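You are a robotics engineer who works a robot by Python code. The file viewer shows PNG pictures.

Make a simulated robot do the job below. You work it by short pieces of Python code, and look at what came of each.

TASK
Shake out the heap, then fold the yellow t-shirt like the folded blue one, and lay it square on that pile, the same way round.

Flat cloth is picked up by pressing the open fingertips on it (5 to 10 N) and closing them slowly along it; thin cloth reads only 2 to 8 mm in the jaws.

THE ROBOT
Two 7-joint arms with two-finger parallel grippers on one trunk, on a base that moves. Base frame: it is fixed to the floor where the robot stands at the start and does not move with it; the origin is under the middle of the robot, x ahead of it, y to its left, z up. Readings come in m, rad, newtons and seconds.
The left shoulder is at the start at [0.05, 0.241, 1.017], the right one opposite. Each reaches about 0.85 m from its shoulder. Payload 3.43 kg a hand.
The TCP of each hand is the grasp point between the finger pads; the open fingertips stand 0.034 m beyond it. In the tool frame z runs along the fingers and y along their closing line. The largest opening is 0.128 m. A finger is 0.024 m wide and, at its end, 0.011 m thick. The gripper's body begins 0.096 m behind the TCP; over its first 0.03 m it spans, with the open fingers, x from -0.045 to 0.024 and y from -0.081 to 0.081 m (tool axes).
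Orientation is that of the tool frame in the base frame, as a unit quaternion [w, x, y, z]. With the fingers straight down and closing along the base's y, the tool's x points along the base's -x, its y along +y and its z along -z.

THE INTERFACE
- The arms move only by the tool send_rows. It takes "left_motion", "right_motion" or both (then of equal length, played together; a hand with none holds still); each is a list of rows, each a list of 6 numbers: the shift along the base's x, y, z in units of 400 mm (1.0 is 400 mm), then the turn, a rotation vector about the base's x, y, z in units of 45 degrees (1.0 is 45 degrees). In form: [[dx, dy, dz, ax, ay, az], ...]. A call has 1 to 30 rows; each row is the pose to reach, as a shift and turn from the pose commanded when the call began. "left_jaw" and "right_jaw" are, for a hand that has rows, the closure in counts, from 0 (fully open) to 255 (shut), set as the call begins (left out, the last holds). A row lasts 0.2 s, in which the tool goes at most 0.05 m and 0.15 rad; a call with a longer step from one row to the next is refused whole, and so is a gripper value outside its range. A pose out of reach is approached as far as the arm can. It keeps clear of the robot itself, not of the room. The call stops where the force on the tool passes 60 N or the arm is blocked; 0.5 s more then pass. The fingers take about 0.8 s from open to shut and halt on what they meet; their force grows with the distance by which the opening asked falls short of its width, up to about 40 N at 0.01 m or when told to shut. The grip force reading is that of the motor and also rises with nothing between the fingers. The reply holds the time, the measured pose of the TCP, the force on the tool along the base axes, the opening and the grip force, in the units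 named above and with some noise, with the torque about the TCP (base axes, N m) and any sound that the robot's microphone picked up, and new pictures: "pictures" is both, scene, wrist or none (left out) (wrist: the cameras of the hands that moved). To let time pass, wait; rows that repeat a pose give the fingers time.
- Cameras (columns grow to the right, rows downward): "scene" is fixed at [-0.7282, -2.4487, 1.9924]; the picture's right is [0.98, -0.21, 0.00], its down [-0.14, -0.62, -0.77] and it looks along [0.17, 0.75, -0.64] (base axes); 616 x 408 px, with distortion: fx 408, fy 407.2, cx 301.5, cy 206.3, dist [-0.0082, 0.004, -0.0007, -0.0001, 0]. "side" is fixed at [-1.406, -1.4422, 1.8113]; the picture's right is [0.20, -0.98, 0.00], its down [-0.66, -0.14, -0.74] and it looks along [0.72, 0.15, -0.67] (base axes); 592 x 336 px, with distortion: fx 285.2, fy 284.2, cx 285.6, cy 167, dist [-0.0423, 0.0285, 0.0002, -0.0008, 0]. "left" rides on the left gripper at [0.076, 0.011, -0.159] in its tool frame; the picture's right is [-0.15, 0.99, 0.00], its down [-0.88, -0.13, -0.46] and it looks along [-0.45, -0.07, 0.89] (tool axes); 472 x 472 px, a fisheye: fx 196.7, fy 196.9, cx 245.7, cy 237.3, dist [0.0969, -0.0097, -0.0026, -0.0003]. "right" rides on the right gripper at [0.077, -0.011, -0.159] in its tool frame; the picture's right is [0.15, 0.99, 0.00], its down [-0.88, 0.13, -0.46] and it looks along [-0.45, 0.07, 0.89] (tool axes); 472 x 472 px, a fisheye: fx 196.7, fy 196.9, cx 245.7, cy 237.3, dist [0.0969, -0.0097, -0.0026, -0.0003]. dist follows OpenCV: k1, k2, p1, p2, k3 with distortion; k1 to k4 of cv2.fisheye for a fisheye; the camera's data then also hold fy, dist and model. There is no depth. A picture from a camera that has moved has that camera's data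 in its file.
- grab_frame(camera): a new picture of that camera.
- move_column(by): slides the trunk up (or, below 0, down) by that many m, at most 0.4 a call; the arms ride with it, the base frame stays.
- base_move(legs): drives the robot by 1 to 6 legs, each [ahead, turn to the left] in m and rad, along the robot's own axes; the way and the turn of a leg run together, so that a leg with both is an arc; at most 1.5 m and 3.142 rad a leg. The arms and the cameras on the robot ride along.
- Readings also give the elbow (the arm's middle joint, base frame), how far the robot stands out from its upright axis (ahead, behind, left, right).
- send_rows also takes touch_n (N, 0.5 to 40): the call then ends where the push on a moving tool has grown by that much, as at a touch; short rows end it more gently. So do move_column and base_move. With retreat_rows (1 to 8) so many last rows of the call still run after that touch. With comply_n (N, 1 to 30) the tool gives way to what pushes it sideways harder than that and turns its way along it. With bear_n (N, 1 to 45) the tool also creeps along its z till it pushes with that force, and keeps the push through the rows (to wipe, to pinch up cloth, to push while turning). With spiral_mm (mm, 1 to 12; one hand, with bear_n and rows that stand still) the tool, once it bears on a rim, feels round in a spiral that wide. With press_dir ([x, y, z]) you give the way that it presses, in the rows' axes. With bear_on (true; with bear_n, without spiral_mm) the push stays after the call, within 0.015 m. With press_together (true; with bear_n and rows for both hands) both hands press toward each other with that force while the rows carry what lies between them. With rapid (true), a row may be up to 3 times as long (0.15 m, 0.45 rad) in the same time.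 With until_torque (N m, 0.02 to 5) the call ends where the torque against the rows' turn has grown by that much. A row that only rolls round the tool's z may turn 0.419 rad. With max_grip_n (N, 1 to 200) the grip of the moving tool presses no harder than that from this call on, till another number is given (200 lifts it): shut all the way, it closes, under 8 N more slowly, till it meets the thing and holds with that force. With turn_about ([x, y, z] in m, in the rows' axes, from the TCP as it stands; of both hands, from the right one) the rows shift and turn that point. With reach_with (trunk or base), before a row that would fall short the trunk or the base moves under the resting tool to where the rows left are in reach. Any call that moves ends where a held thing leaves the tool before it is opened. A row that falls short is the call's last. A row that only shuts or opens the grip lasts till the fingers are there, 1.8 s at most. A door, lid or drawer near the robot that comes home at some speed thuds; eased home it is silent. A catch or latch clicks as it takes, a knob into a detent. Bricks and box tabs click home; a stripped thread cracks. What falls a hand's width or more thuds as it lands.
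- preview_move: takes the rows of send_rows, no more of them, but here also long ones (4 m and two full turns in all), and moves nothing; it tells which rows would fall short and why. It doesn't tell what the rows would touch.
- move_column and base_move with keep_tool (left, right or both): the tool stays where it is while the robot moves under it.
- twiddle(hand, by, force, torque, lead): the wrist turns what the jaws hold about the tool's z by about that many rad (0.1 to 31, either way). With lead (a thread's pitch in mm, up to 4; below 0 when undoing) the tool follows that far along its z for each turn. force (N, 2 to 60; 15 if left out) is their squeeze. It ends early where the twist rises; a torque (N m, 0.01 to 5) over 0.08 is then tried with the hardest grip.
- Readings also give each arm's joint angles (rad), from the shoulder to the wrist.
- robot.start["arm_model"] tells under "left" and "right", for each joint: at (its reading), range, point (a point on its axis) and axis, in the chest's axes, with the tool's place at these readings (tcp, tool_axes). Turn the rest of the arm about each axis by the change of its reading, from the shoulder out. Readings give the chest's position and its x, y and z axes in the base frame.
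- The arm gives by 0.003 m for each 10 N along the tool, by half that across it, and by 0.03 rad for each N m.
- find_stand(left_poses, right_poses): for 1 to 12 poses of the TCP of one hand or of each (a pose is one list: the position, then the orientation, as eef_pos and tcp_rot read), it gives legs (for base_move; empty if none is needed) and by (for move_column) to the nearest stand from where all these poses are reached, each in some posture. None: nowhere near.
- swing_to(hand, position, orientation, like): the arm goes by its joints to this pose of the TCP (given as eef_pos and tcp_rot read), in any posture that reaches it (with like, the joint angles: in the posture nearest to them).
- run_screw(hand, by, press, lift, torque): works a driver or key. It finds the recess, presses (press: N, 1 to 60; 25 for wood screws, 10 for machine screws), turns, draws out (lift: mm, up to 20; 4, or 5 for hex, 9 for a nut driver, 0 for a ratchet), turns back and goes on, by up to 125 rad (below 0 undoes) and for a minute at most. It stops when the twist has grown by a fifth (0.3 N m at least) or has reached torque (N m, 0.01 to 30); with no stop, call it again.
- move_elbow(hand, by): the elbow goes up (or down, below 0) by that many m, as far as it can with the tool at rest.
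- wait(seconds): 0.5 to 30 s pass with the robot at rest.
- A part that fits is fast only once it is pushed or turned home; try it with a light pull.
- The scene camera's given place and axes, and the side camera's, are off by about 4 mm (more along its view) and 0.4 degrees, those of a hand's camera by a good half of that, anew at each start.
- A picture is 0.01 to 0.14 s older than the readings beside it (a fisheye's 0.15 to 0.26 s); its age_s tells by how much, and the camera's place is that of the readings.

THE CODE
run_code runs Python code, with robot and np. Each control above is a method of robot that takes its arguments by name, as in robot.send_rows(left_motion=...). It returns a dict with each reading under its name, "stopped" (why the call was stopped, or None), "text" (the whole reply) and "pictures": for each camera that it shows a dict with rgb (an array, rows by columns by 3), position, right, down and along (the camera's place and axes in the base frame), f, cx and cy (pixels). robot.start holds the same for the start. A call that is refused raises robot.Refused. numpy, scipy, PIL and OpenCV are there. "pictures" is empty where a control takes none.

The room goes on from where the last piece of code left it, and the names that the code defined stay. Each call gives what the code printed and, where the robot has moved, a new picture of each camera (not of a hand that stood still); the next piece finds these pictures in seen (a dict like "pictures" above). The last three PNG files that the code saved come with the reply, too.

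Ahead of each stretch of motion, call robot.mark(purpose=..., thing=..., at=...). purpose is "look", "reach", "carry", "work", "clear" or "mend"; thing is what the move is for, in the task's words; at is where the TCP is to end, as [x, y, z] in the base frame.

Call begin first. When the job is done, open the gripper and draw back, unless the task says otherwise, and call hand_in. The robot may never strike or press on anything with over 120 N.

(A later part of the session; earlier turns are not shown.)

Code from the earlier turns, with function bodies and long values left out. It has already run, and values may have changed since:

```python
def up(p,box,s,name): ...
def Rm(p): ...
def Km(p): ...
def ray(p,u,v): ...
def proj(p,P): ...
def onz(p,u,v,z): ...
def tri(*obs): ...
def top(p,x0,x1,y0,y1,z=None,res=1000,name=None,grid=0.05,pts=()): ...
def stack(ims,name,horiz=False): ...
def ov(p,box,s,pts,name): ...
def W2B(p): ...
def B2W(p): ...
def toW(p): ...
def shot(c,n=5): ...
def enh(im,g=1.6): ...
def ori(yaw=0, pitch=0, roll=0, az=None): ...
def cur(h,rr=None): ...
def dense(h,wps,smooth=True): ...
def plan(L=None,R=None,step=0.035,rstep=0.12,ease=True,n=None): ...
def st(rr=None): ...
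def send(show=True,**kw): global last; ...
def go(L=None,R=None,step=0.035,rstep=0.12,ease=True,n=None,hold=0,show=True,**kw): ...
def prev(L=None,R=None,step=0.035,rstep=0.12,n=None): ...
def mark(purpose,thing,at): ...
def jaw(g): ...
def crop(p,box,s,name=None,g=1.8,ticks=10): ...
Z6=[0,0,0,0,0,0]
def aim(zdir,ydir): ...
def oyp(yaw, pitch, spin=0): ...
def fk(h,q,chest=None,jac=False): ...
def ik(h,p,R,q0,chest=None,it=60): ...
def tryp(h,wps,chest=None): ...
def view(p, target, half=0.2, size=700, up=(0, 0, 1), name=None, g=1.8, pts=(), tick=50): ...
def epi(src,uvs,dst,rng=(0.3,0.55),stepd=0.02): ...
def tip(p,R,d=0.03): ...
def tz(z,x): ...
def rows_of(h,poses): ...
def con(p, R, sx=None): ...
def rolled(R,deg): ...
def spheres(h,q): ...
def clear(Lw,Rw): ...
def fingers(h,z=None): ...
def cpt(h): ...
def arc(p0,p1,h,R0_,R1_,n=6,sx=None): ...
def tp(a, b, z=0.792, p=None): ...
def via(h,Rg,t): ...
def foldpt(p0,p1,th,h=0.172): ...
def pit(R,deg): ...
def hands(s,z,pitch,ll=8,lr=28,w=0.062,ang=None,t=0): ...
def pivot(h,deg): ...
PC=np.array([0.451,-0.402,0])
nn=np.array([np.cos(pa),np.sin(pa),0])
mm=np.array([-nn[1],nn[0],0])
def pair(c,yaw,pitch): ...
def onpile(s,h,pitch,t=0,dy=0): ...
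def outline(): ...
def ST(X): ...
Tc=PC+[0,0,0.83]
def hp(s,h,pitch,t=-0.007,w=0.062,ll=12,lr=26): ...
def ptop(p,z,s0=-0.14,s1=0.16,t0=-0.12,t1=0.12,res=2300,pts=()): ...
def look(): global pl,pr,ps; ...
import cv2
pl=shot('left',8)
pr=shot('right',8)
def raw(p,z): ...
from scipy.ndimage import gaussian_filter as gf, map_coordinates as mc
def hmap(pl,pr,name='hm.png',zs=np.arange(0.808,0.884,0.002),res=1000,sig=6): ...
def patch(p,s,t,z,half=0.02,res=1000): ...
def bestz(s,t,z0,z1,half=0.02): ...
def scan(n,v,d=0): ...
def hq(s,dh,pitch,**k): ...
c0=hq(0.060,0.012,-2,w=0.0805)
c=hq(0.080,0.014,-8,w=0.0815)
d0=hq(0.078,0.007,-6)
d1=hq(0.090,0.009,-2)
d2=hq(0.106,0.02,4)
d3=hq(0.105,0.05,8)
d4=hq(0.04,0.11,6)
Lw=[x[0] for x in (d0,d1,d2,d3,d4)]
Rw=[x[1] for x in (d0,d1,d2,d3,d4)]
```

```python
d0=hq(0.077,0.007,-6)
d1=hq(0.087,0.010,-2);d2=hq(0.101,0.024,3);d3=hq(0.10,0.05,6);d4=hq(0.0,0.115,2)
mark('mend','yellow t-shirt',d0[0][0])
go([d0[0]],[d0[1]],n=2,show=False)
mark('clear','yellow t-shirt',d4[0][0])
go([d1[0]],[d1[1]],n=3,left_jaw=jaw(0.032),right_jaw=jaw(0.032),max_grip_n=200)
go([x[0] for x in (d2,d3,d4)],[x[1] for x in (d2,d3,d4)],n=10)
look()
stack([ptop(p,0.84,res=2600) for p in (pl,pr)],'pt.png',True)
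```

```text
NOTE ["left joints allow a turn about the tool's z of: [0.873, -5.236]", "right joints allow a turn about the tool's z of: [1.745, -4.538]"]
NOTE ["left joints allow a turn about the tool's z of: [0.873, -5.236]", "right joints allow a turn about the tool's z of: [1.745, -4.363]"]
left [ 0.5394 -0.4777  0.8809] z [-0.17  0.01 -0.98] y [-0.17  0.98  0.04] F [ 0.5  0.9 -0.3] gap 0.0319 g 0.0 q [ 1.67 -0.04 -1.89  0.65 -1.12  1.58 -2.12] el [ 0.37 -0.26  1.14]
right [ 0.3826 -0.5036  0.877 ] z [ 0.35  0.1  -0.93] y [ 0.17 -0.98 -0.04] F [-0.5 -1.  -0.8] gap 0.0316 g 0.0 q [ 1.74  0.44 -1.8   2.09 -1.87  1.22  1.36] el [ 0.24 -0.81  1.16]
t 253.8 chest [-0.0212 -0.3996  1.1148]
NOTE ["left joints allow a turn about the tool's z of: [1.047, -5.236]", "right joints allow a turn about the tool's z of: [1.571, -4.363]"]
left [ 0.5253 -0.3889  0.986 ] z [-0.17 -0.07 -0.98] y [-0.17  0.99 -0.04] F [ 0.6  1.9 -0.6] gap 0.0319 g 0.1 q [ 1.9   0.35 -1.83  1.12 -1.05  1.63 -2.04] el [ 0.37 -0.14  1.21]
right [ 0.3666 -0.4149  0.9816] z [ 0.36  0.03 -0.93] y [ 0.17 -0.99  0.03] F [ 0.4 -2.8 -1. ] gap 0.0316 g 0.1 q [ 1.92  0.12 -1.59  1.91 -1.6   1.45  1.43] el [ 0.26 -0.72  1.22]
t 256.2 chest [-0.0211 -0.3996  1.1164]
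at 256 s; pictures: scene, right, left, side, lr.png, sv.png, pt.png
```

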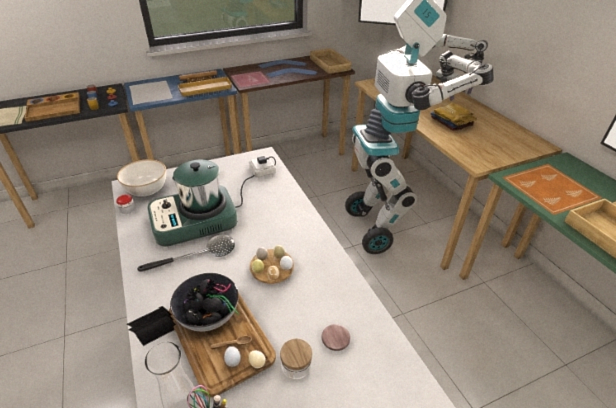

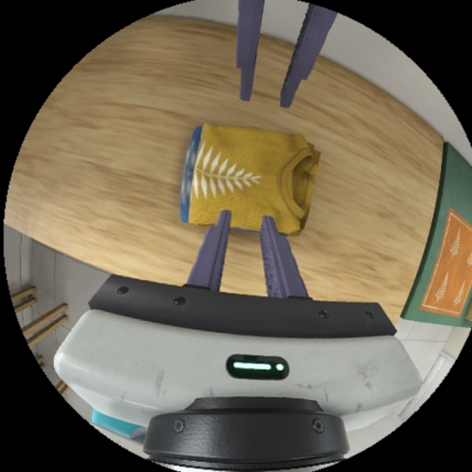

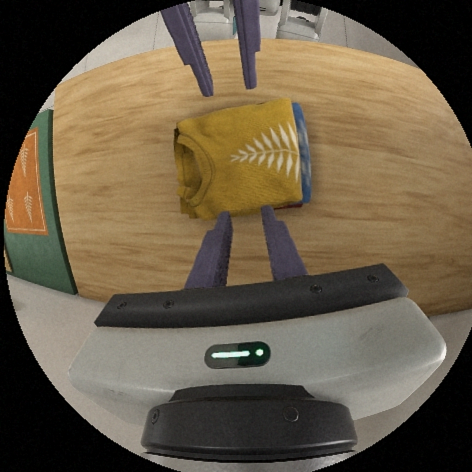

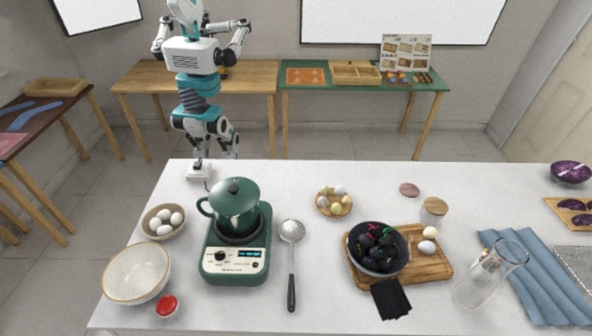

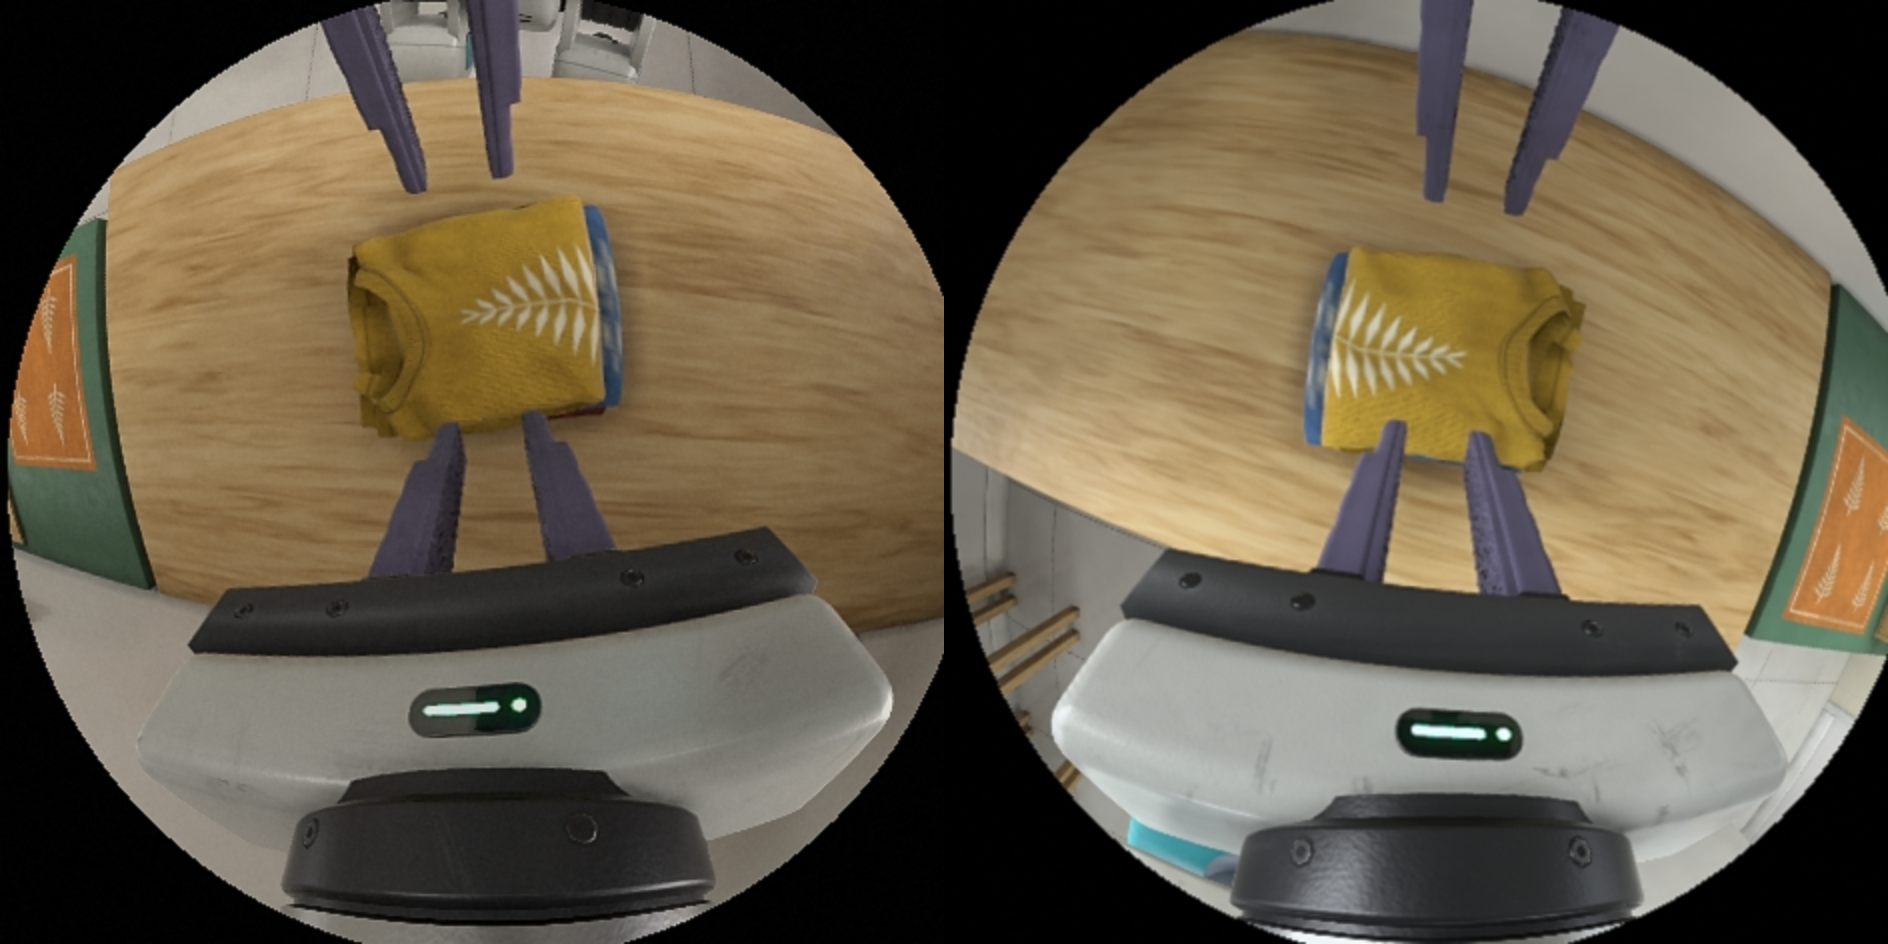

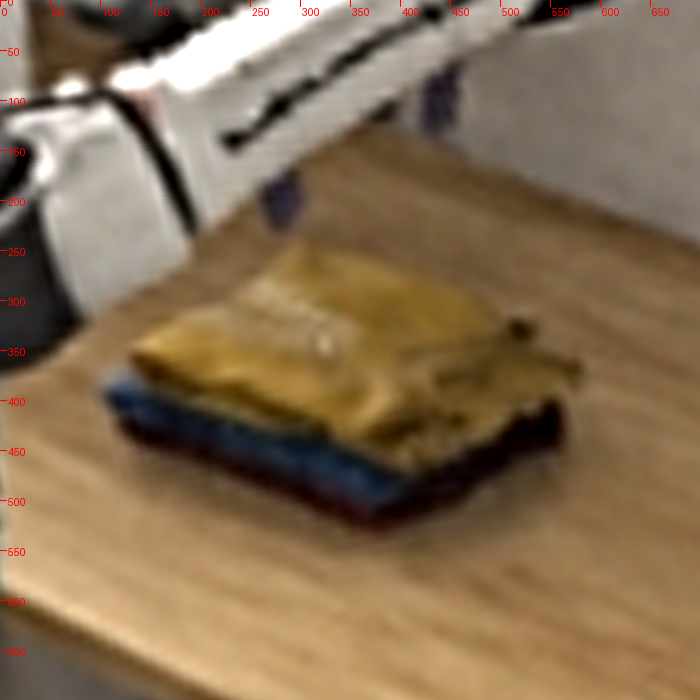

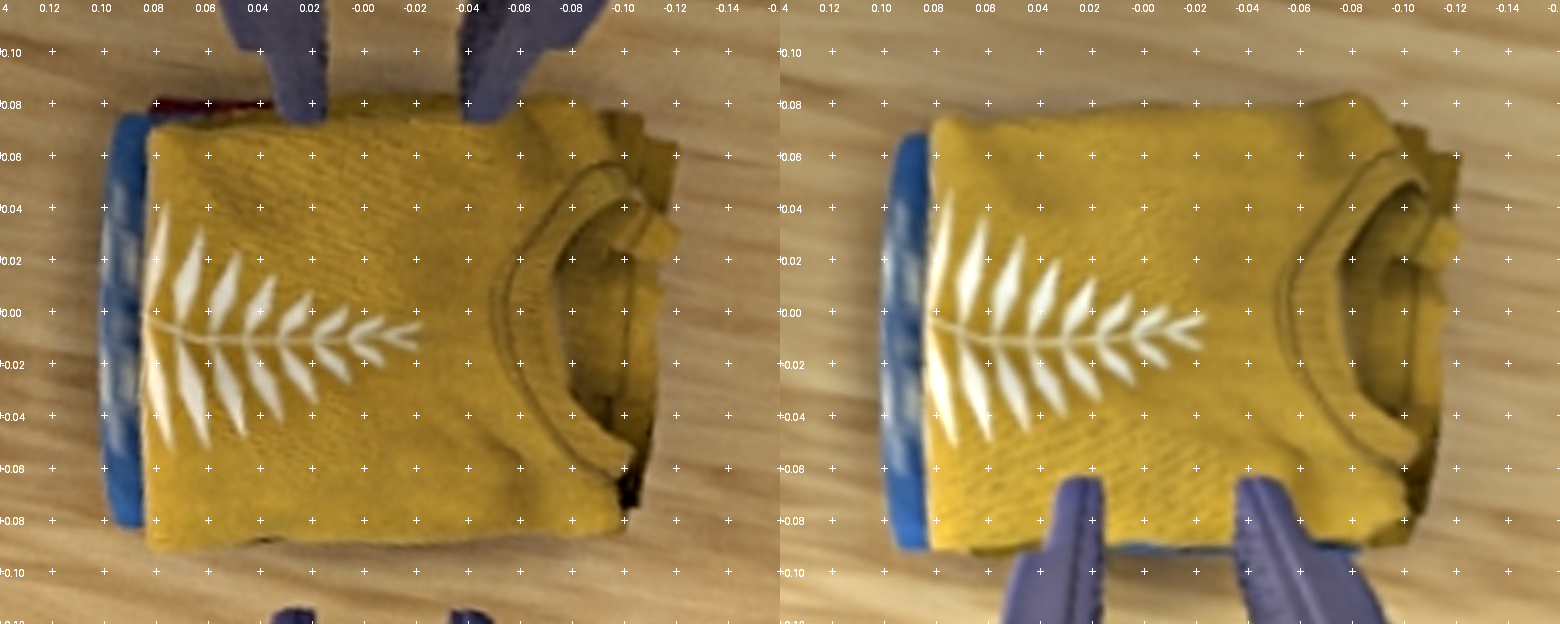

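```python
for s,t in ((-0.075,-0.005),(-0.06,-0.01),(-0.04,-0.01),(-0.02,-0.01),(0.0,-0.01),(0.015,-0.01),(0.055,0),(0.075,0.04),(0.075,-0.045),(0.1,0),(-0.07,0.035),(-0.07,-0.04),(0.11,0.06)):
    print('top',s,t,bestz(s,t,0.81,0.89,0.01))
# outline of the yellow from above
def outl(p,z):
    res=1000;S,T=np.meshgrid(np.arange(-0.15,0.17,1/res),np.arange(0.13,-0.13,-1/res))
    X=PC[None,:]+S.reshape(-1,1)*nn+T.reshape(-1,1)*mm;X[:,2]=z
    uv=np.asarray(proj(p,X));c=np.stack([mc(p['rgb'][...,i].astype(float),[uv[:,1],uv[:,0]],order=1) for i in range(3)],-1).reshape(S.shape+(3,))
    m=((c[...,2]/(c[...,0]+1)<0.36)).astype(np.uint8);m=cv2.morphologyEx(m,cv2.MORPH_OPEN,np.ones((5,5),np.uint8))
    n_,lab,stt,_=cv2.connectedComponentsWithStats(m);m=lab==(1+stt[1:,4].argmax())
    return cv2.minAreaRect(np.stack([S[m],T[m]],1).astype(np.float32)*100)
print(outl(pl,0.835),outl(pr,0.835))
L0_,R0_=cur('left'),cur('right')
eL=[(L0_[0]+np.array([-0.03,0.10,0.04]),L0_[1]),(np.array([0.40,-0.16,1.04]),L0_[1])]
eR=[(R0_[0]+np.array([-0.03,-0.08,0.04]),R0_[1]),(np.array([0.27,-0.63,1.03]),R0_[1])]
clear(eL,eR);prev(eL,eR)
```

```text
top -0.075 -0.005 [0.9835 0.839  0.001 ]
top -0.06 -0.01 [0.9836 0.84   0.001 ]
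top -0.04 -0.01 [0.9615 0.839  0.001 ]
top -0.02 -0.01 [0.9228 0.843  0.    ]
top 0.0 -0.01 [0.9237 0.844  0.    ]
top 0.015 -0.01 [0.9354 0.846  0.    ]
top 0.055 0 [0.9254 0.842  0.002 ]
top 0.075 0.04 [0.9369 0.848  0.002 ]
top 0.075 -0.045 [0.9799 0.854  0.001 ]
top 0.1 0 [0.864 0.823 0.002]
top -0.07 0.035 [0.9691 0.851  0.001 ]
top -0.07 -0.04 [0.991 0.847 0.001]
top 0.11 0.06 [0.5207 0.835  0.    ]
((1.9591751098632812, -0.20275020599365234), (20.67838478088379, 17.45562744140625), 1.7356946468353271) ((2.1441378593444824, -0.4185037612915039), (20.435222625732422, 17.360260009765625), 1.4502151012420654)
gaps [0.104, 0.18, 0.265, 0.338]
every row is in reach
at 256 s; pictures: scene, side
```

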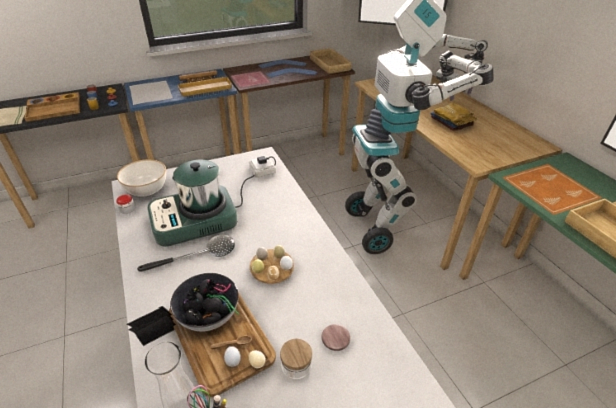

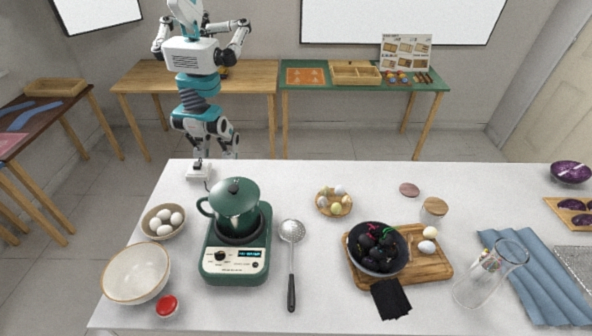

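```python
mark('clear','yellow t-shirt',eL[-1][0])
go(eL,eR,left_jaw=0,right_jaw=0)
pl=shot('left');pr=shot('right');ps=shot('scene',8)
stack([view(pl,Tc,0.2,size=600)['im'],view(pr,Tc,0.2,size=600)['im'],view(ps,Tc,0.25,size=600)['im']],'final.png',True)
```

```text
NOTE ["left joints allow a turn about the tool's z of: [1.047, -5.236]", "right joints allow a turn about the tool's z of: [1.92, -4.189]"]
left [ 0.4001 -0.1599  1.0405] z [-0.17 -0.07 -0.98] y [-0.17  0.98 -0.04] F [ 0.6  0.1 -1. ] gap 0.128 g 0.1 q [ 2.2   1.15 -1.84  1.86 -1.05  1.84 -2.02] el [0.25 0.07 1.2 ]
right [ 0.2702 -0.6297  1.03  ] z [ 0.36  0.03 -0.93] y [ 0.17 -0.98  0.03] F [-0.1 -1.7 -0.6] gap 0.128 g 0.0 q [ 2.01  0.98 -1.41  2.45 -1.35  1.58  1.13] el [ 0.1  -0.92  1.2 ]
t 258.4 chest [-0.021  -0.3994  1.1173]
at 258 s; pictures: scene, right, left, side, final.png
```

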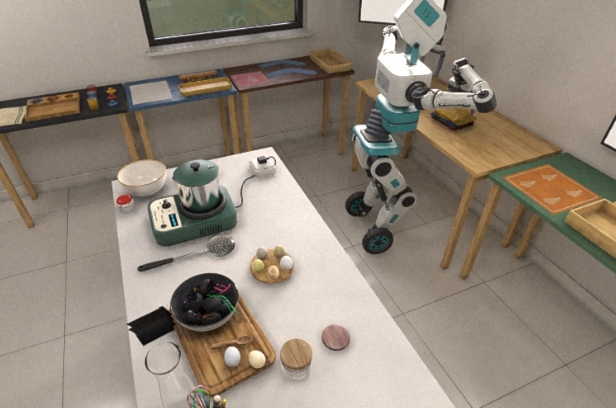

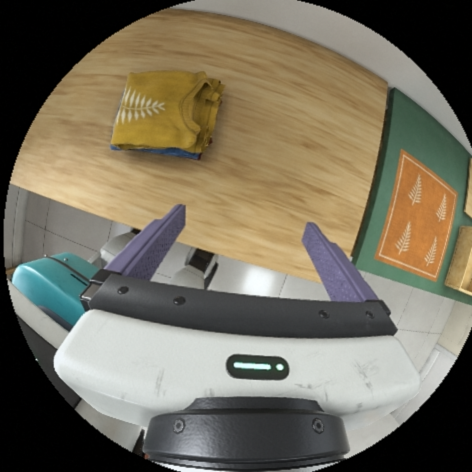

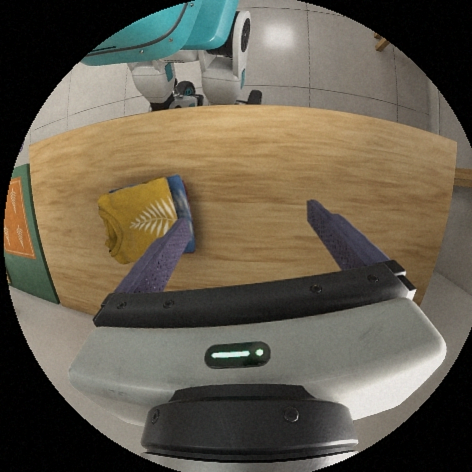

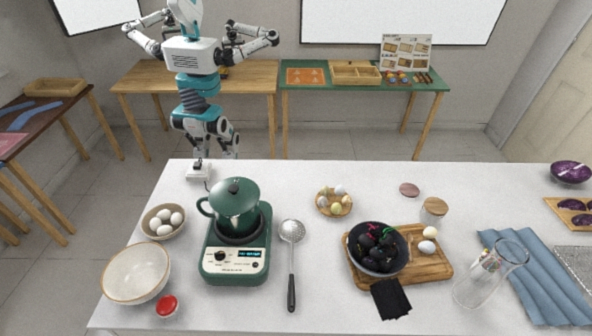

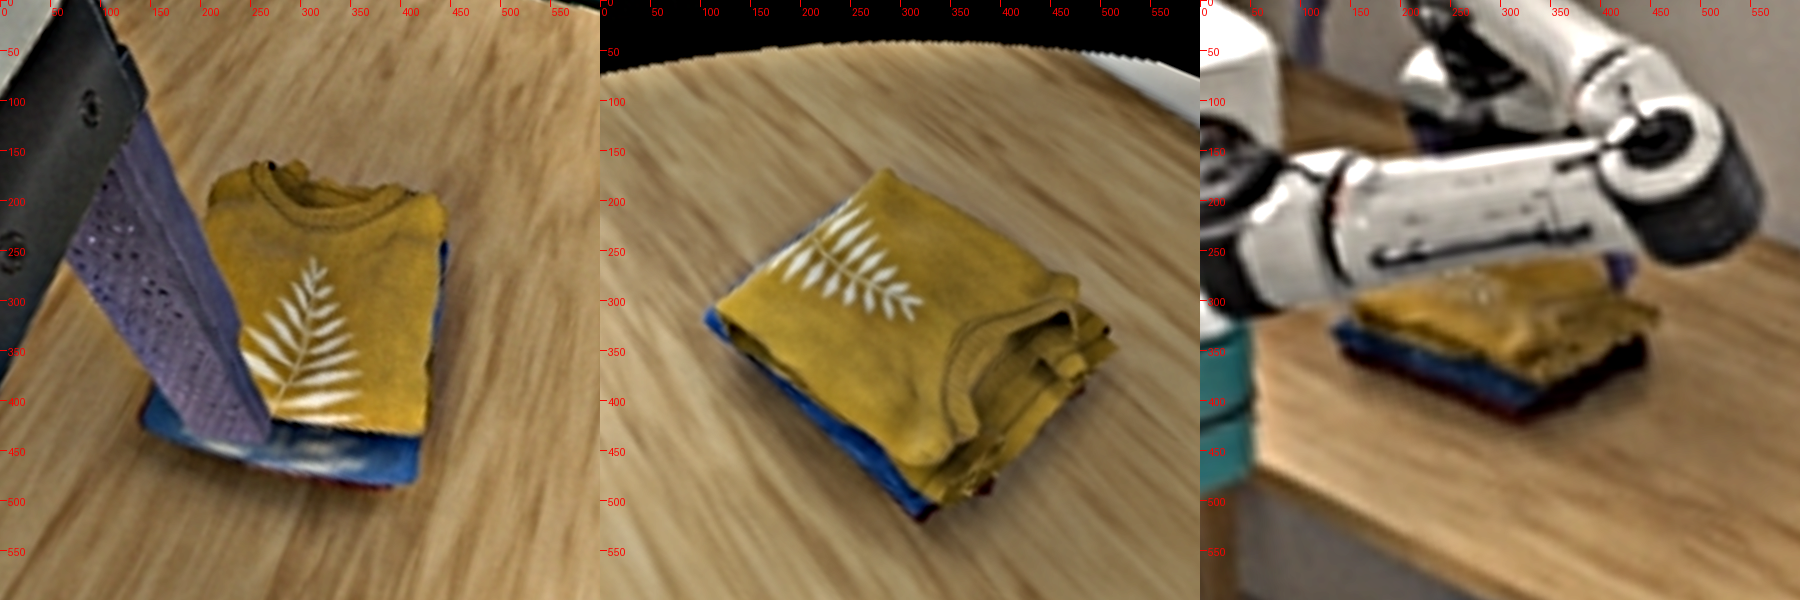

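Request:
hand_in()

```text
Handed in.
```

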